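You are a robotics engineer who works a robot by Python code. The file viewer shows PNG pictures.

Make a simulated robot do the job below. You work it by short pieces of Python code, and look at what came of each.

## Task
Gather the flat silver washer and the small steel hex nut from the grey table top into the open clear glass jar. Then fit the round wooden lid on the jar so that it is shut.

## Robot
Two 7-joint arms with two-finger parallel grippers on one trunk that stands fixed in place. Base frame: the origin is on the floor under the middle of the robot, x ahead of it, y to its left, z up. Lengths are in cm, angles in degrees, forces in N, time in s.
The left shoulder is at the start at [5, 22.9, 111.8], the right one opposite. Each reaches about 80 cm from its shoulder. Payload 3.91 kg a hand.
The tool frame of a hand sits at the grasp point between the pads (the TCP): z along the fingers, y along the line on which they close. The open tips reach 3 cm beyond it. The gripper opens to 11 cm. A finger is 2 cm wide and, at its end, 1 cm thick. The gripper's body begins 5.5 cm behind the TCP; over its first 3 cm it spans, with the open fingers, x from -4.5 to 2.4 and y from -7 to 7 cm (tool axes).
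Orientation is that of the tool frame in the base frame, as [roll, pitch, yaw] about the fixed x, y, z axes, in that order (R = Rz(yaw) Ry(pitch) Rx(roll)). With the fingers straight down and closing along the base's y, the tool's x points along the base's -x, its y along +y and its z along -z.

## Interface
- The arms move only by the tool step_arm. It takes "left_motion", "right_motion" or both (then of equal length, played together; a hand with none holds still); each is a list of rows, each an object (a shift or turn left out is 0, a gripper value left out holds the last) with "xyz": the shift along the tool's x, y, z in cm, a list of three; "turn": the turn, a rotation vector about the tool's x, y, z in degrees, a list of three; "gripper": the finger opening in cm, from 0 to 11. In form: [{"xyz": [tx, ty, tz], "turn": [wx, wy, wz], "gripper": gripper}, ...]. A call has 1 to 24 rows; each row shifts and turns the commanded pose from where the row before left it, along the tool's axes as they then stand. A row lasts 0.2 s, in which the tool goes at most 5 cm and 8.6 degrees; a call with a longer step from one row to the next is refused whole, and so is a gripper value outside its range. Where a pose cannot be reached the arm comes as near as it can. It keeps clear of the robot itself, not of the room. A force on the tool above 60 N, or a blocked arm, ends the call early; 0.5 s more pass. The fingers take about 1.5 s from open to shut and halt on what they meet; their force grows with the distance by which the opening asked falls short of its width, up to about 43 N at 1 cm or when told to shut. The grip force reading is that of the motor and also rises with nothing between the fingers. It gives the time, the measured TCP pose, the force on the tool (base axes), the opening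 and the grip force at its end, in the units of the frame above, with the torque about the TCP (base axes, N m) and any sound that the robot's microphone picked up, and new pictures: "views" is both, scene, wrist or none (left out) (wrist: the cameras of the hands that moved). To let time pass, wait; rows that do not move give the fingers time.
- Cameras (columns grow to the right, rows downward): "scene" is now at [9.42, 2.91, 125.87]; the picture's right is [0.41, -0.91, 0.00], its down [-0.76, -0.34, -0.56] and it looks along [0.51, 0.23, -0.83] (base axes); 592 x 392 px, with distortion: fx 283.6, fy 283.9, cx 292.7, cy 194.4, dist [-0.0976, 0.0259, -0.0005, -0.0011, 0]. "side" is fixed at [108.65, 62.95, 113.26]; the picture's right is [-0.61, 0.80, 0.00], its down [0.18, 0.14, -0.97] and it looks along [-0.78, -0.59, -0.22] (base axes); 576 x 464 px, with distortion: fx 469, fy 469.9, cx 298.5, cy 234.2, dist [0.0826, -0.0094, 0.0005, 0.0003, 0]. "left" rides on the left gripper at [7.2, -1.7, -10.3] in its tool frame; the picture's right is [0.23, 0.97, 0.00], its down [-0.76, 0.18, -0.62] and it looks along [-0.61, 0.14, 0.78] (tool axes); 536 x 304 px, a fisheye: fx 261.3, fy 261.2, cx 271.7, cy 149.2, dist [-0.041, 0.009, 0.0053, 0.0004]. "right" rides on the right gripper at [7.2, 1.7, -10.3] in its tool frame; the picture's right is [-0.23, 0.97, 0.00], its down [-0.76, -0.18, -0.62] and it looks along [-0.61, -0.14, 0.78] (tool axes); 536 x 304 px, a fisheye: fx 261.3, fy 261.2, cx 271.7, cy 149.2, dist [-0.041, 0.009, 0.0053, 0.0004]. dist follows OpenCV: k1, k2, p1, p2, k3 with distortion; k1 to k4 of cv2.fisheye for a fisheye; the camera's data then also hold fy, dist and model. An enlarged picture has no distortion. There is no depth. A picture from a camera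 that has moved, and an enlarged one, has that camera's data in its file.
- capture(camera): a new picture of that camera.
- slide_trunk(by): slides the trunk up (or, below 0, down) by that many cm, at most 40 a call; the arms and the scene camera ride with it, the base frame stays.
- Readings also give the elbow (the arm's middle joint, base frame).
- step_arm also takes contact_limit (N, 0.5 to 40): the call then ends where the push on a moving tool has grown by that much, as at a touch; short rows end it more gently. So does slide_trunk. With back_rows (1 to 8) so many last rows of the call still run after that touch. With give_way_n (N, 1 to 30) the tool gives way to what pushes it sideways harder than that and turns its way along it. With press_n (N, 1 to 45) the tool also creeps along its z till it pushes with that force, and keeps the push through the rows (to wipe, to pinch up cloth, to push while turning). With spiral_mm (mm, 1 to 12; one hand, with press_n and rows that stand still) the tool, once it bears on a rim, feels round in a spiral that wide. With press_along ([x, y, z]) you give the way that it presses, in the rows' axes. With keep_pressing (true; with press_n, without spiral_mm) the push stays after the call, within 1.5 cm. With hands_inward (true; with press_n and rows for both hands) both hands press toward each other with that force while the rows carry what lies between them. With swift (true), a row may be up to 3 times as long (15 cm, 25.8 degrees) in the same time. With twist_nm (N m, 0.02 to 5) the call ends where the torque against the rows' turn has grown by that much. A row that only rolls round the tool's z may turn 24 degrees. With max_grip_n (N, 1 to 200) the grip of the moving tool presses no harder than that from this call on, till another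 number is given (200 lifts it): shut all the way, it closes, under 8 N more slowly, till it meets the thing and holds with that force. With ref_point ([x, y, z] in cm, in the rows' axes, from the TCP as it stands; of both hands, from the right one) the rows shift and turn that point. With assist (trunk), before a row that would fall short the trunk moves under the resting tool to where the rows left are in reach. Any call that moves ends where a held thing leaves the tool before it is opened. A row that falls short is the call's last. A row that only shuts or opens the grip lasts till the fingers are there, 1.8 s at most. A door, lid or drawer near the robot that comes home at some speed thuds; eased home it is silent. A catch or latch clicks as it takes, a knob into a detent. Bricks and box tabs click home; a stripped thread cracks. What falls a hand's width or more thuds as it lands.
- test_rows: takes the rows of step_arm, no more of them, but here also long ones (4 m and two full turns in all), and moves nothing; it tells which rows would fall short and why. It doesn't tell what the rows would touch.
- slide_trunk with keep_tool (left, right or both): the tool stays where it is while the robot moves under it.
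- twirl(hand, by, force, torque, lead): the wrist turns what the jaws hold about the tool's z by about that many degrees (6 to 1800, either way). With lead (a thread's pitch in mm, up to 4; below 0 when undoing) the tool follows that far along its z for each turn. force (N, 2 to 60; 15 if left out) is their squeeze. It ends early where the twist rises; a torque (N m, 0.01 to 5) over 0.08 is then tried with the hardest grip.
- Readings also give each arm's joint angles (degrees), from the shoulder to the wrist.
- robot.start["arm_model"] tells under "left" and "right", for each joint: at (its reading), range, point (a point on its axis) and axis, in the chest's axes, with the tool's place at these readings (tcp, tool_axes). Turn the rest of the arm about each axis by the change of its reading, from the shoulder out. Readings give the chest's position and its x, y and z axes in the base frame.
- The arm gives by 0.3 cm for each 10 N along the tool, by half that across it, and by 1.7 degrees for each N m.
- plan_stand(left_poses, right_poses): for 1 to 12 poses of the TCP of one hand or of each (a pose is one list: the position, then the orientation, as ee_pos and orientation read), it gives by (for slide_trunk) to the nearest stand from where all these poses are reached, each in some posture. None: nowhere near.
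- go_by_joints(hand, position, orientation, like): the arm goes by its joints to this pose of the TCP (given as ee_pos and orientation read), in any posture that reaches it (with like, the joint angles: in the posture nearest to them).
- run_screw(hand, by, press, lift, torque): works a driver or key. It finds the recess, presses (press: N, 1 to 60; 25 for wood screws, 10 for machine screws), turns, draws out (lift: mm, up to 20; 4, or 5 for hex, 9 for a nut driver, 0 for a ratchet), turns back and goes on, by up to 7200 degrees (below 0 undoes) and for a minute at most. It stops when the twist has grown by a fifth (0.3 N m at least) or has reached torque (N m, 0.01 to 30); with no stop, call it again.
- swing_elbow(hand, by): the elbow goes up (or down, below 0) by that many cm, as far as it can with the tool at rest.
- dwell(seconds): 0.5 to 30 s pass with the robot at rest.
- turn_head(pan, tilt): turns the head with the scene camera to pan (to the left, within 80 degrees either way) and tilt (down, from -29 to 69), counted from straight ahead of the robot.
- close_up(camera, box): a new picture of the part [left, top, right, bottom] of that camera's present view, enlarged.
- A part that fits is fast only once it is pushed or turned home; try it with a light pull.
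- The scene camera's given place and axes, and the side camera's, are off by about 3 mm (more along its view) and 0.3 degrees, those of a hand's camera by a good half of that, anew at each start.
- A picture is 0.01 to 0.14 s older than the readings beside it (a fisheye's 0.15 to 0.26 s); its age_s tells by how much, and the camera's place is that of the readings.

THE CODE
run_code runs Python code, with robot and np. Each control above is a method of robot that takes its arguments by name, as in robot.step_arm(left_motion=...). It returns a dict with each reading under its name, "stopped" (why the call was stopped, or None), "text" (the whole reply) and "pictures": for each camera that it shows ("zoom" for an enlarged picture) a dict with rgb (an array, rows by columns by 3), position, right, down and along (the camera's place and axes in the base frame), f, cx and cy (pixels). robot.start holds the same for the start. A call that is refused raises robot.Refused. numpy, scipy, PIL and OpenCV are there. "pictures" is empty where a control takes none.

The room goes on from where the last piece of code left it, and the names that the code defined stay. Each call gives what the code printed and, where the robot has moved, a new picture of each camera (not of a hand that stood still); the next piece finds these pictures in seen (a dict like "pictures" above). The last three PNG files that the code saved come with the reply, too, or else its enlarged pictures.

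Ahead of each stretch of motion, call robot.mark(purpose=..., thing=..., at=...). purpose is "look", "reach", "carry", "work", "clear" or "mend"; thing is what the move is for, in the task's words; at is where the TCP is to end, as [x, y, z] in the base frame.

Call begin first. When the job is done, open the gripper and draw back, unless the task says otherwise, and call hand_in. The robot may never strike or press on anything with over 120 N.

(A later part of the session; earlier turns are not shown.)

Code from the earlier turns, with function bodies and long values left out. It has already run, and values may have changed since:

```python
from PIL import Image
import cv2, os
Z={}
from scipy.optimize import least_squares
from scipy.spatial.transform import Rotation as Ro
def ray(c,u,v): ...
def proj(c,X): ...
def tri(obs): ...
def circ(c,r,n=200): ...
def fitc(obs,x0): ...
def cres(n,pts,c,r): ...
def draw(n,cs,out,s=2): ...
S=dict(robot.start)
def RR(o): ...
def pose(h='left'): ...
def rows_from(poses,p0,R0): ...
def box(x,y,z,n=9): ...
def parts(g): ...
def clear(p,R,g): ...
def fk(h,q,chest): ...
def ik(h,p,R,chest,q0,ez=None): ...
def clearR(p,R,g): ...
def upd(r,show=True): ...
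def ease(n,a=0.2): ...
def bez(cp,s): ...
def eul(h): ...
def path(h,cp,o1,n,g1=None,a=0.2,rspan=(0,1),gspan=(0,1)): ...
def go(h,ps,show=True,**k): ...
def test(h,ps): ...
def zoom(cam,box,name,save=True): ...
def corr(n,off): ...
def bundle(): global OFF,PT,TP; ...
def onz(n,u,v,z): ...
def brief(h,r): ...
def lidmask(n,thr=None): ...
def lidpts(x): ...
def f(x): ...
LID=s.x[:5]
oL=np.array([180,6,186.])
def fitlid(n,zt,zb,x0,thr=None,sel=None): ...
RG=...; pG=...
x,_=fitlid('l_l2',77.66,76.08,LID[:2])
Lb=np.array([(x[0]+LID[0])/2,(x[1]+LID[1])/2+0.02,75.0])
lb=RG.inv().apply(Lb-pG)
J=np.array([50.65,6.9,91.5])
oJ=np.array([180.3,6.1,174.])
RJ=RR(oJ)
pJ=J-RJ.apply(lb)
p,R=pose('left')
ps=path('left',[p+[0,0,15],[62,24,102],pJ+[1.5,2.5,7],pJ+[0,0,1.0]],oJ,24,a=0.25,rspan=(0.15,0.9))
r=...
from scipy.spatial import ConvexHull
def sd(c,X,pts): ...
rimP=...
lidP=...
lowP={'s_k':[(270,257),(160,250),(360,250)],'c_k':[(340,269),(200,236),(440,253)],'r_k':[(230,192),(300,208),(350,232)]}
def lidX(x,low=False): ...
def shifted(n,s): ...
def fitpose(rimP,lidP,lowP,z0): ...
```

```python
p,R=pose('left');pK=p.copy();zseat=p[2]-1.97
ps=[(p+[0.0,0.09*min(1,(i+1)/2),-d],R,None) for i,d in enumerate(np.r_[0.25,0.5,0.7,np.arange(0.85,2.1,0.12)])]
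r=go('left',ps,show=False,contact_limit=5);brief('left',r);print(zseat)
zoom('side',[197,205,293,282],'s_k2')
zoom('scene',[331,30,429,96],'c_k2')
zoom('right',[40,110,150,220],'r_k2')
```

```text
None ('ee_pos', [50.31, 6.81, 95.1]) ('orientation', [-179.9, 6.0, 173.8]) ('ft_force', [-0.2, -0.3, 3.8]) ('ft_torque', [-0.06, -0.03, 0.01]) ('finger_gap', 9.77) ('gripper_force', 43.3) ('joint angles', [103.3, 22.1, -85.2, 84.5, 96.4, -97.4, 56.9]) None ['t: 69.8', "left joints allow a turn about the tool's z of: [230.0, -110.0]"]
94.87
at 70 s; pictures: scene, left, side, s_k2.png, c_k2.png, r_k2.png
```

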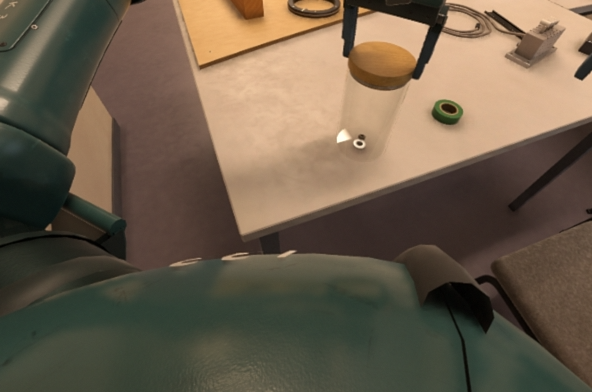

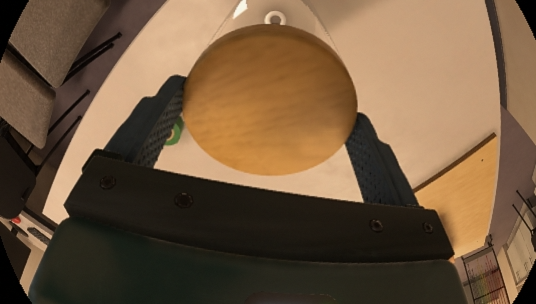

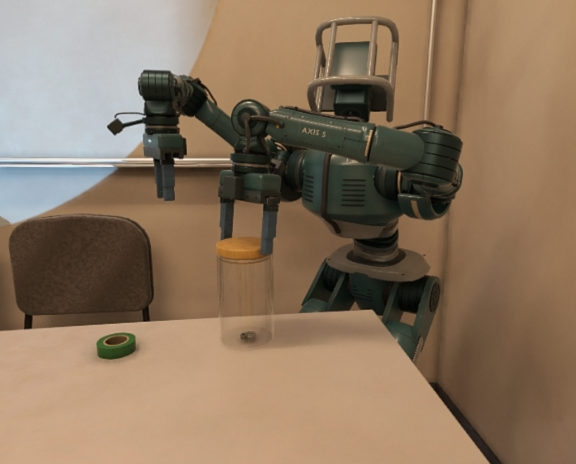

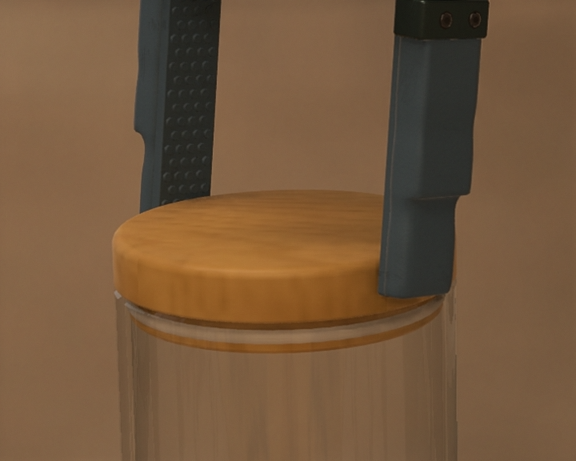

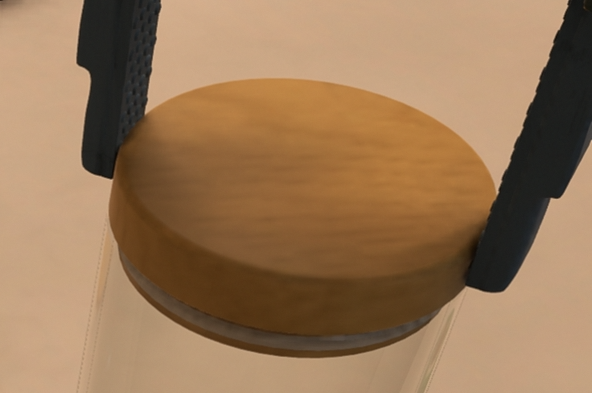

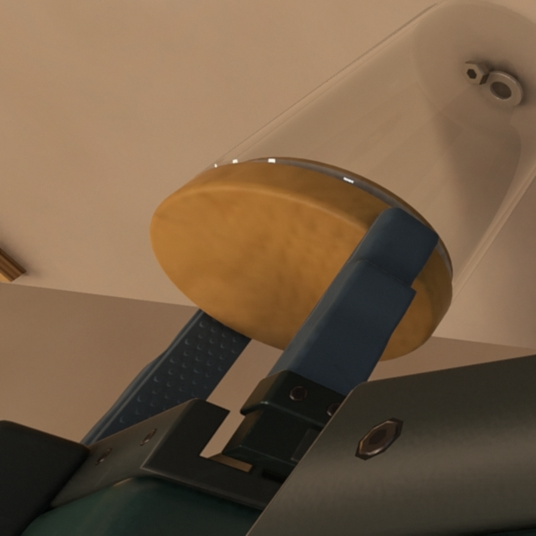

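```python
p,R=pose('left')
robot.mark(purpose='work',thing='round wooden lid',at=[float(p[0]),float(p[1]),float(zseat)])
r=go('left',[(p,R,None)]*8,show=False,press_n=25,press_along=R.inv().apply([0,0,-1]).tolist());brief('left',r)
zoom('side',[197,205,293,282],'s_k3')
zoom('scene',[331,30,429,96],'c_k3')
zoom('right',[40,110,150,220],'r_k3')
```

```text
None ('ee_pos', [50.33, 6.98, 94.85]) ('orientation', [-179.7, 7.0, 173.9]) ('ft_force', [-0.1, 3.1, 24.9]) ('ft_torque', [0.07, 0.02, 0.0]) ('finger_gap', 9.8) ('gripper_force', 42.8) ('joint angles', [102.9, 22.6, -85.0, 85.2, 95.5, -96.8, 57.2]) [0.14, 2.15, 20.09] ['t: 71.6', "left joints allow a turn about the tool's z of: [230.0, -110.0]", 'heard: snap']
at 72 s; pictures: scene, side, s_k3.png, c_k3.png, r_k3.png
```

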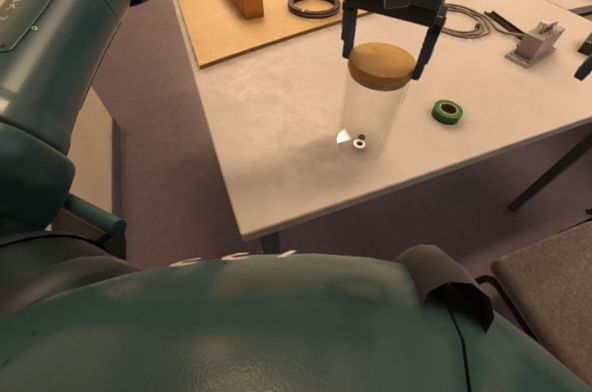

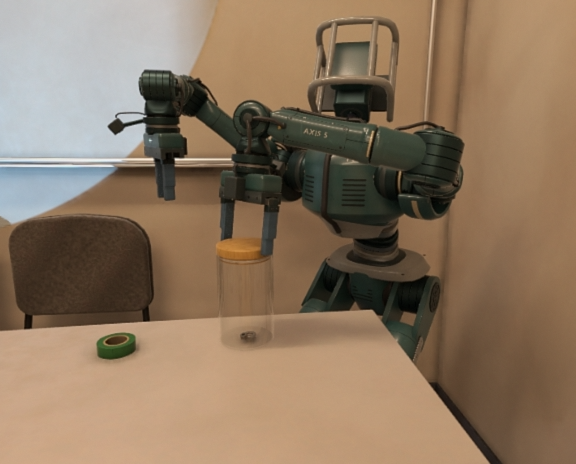

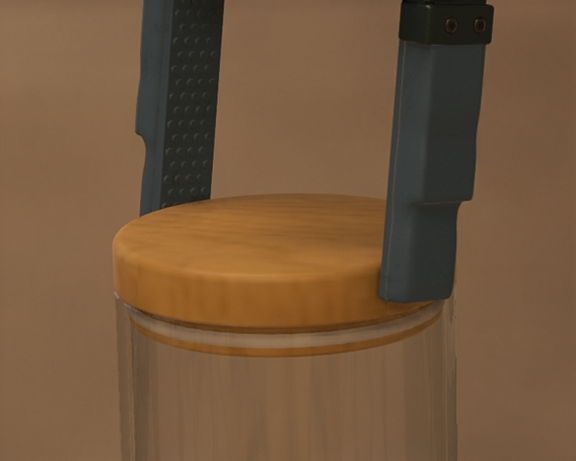

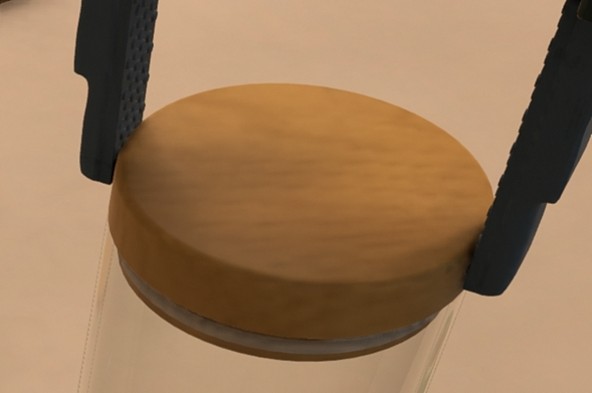

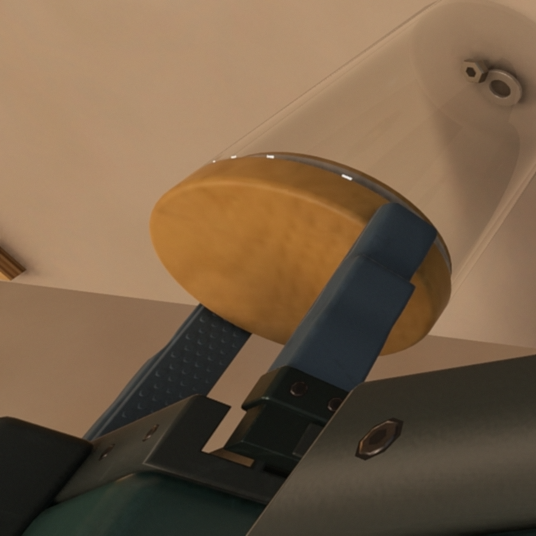

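```python
zoom('side',[185,225,305,355],'s_p0')
p,R=pose('left');pS=p.copy()
robot.mark(purpose='work',thing='round wooden lid',at=(p+[0,0,0.3]).tolist())
ps=[(p+[0,0,d],R,None) for d in[0.1,0.2,0.3,0.4,0.5,0.5,0.5,0.5]]
r=go('left',ps,show=False);brief('left',r)
zoom('side',[185,225,305,355],'s_p1')
zoom('side',[197,205,293,282],'s_k4')
```

```text
None ('ee_pos', [50.33, 6.97, 94.85]) ('orientation', [-179.7, 7.0, 174.0]) ('ft_force', [1.9, 3.2, 15.5]) ('ft_torque', [-0.01, -0.15, -0.06]) ('finger_gap', 9.8) ('gripper_force', 43.3) ('joint angles', [102.8, 22.6, -84.8, 85.4, 95.4, -96.9, 57.5]) [1.15, 2.0, 15.64] ['t: 73.3', "left joints allow a turn about the tool's z of: [230.0, -110.0]"]
at 73 s; pictures: scene, side, s_p0.png, s_p1.png, s_k4.png
```

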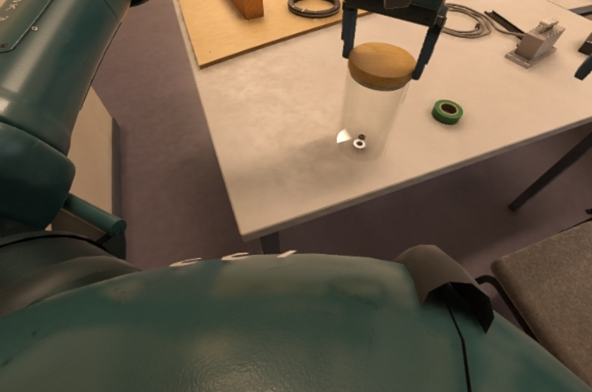

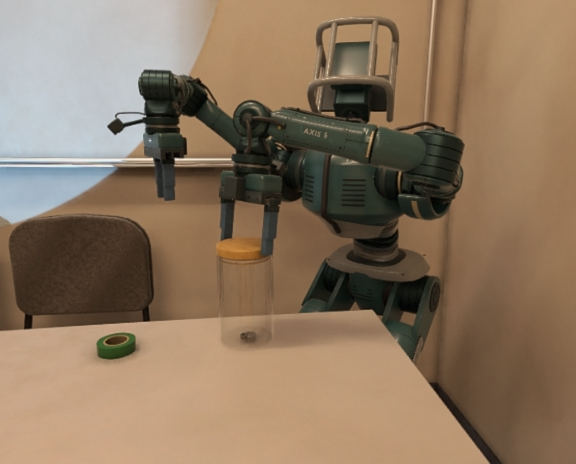

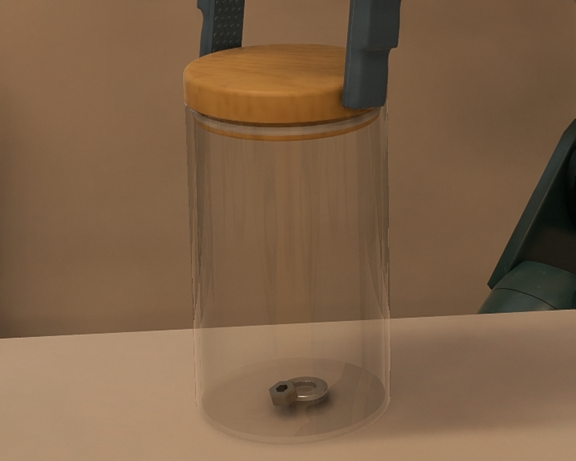

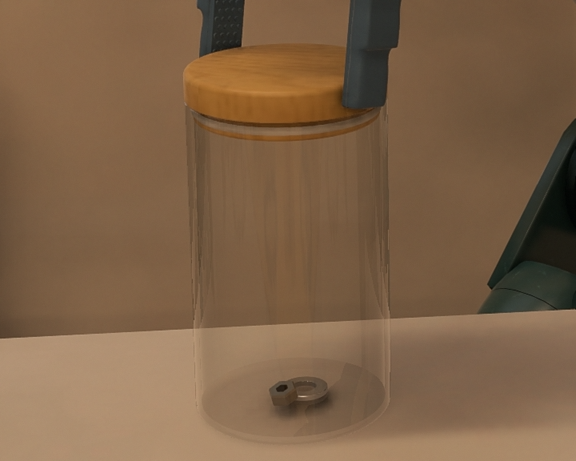

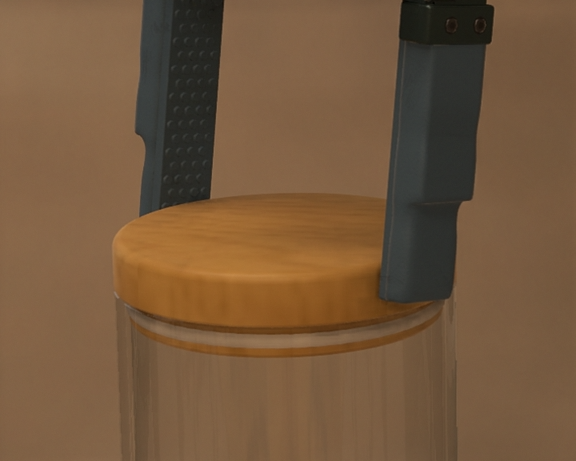

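```python
p,R=pose('left')
ps=[(p+[0,0,d],R,None) for d in[0.2,0.4,0.6,0.75,0.9,1.0,1.0,1.0,1.0,1.0]]
r=go('left',ps,show=False);brief('left',r)
zoom('side',[185,225,305,355],'s_p1')
zoom('side',[197,205,293,282],'s_k4')
```

```text
None ('ee_pos', [50.39, 6.91, 94.91]) ('orientation', [-179.7, 6.3, 173.8]) ('ft_force', [0.2, -0.3, -2.2]) ('ft_torque', [-0.02, -0.07, -0.02]) ('finger_gap', 9.8) ('gripper_force', 43.4) ('joint angles', [102.9, 22.2, -84.7, 84.6, 95.8, -97.5, 57.1]) [0.28, -0.05, -2.57] ['t: 75.4', "left joints allow a turn about the tool's z of: [230.0, -110.0]"]
at 75 s; pictures: scene, side, s_p1.png, s_k4.png
```

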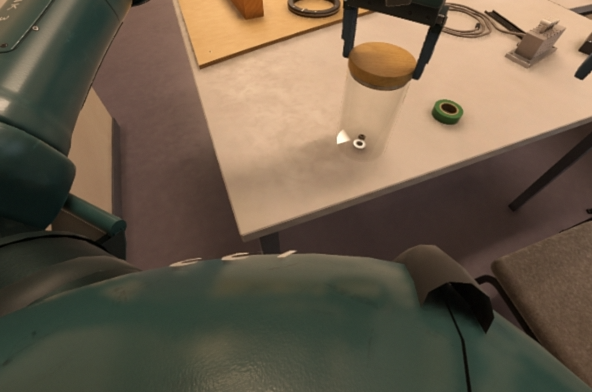

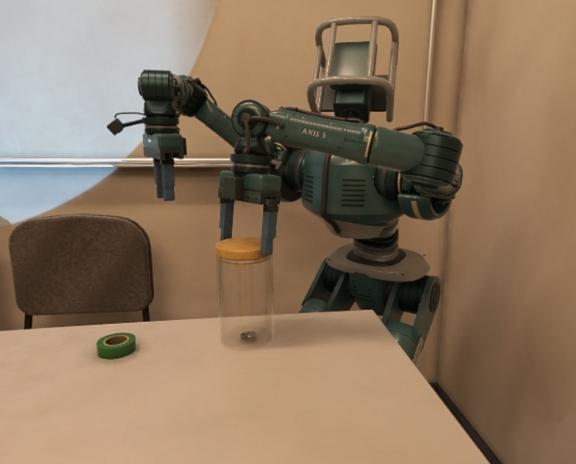

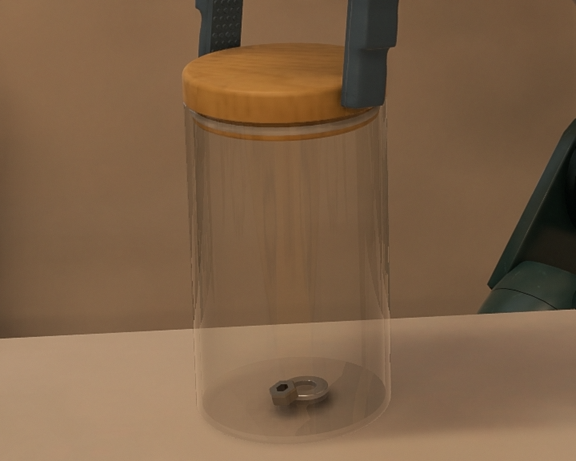

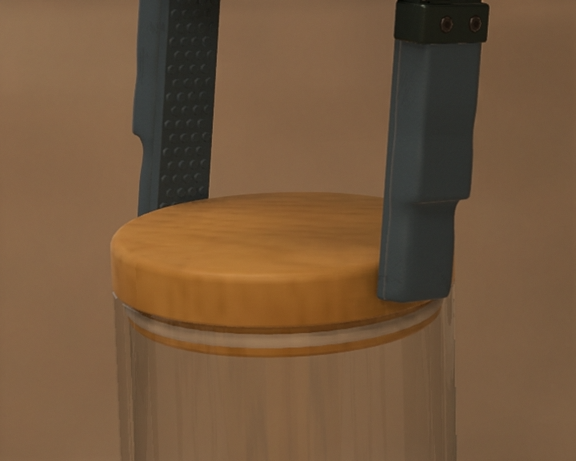

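```python
p,R=pose('left');E=[47,24,105]
robot.mark(purpose='clear',thing='round wooden lid',at=E)
q=p+[0,0,-0.2]
r=go('left',[(q,R,None),(q,R,11),(q,R,11)],show=False);brief('left',r)
p,R=pose('left')
ps=path('left',[p+[0,0,8],p+[0,1,10.5],E],[180,4,180],13,a=0.35,rspan=(0.25,1))
if S['left_finger_gap']>10.8 and test('left',ps): r=go('left',ps,show=False);brief('left',r)
zoom('side',[185,225,305,355],'s_e')
zoom('side',[197,205,293,282],'s_e2')
zoom('scene',[310,35,440,170],'c_e')
```

```text
None ('ee_pos', [50.29, 6.94, 94.88]) ('orientation', [-179.7, 6.3, 173.8]) ('ft_force', [0.5, 0.4, 0.2]) ('ft_torque', [-0.03, -0.01, 0.01]) ('finger_gap', 10.99) ('gripper_force', 0.0) ('joint angles', [102.8, 22.2, -84.7, 84.7, 95.8, -97.5, 57.1]) [-0.25, 0.44, -0.21] ['t: 76.3', "left joints allow a turn about the tool's z of: [230.0, -110.0]"]
every row is in reach | max step 2.84 1.04 | jar clearance [0.8, 1.6, 3.1, 5.3, 7.8, 9.3, 10.0, 10.3, 10.6, 11.1, 11.6, 12.0, 12.1]
None ('ee_pos', [47.04, 23.95, 105.0]) ('orientation', [179.8, 4.0, 179.7]) ('ft_force', [-0.2, -0.7, -0.6]) ('ft_torque', [-0.02, 0.01, 0.0]) ('finger_gap', 10.99) ('gripper_force', 0.0) ('joint angles', [121.4, 44.2, -92.7, 87.7, 109.4, -107.1, 45.7]) None ['t: 79.4', "left joints allow a turn about the tool's z of: [220.0, -130.0]"]
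at 79 s; pictures: scene, left, side, s_e.png, s_e2.png, c_e.png
```

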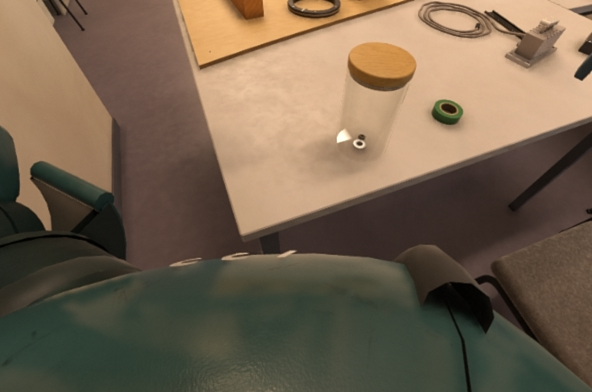

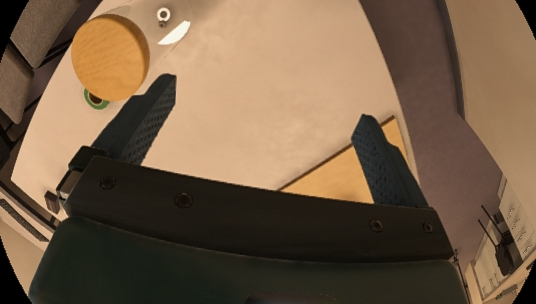

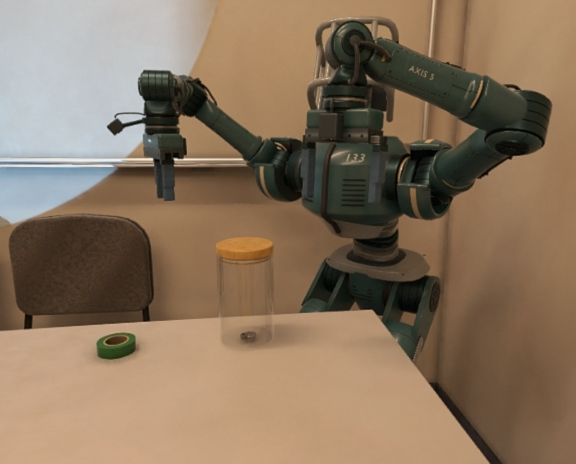

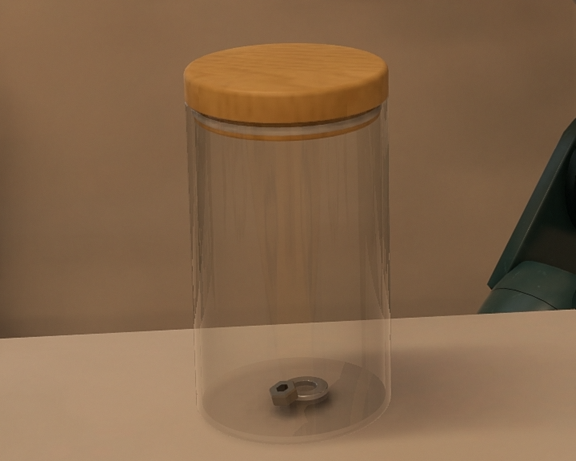

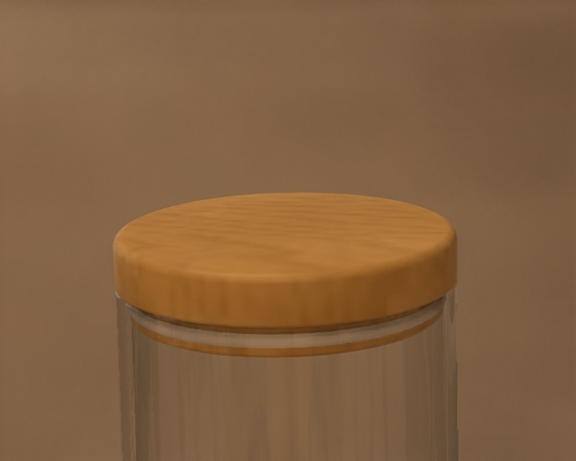

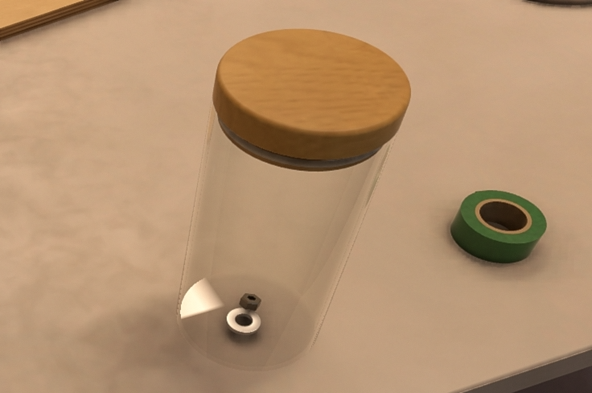

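Request:
hand_in()

```text
Handed in.
```

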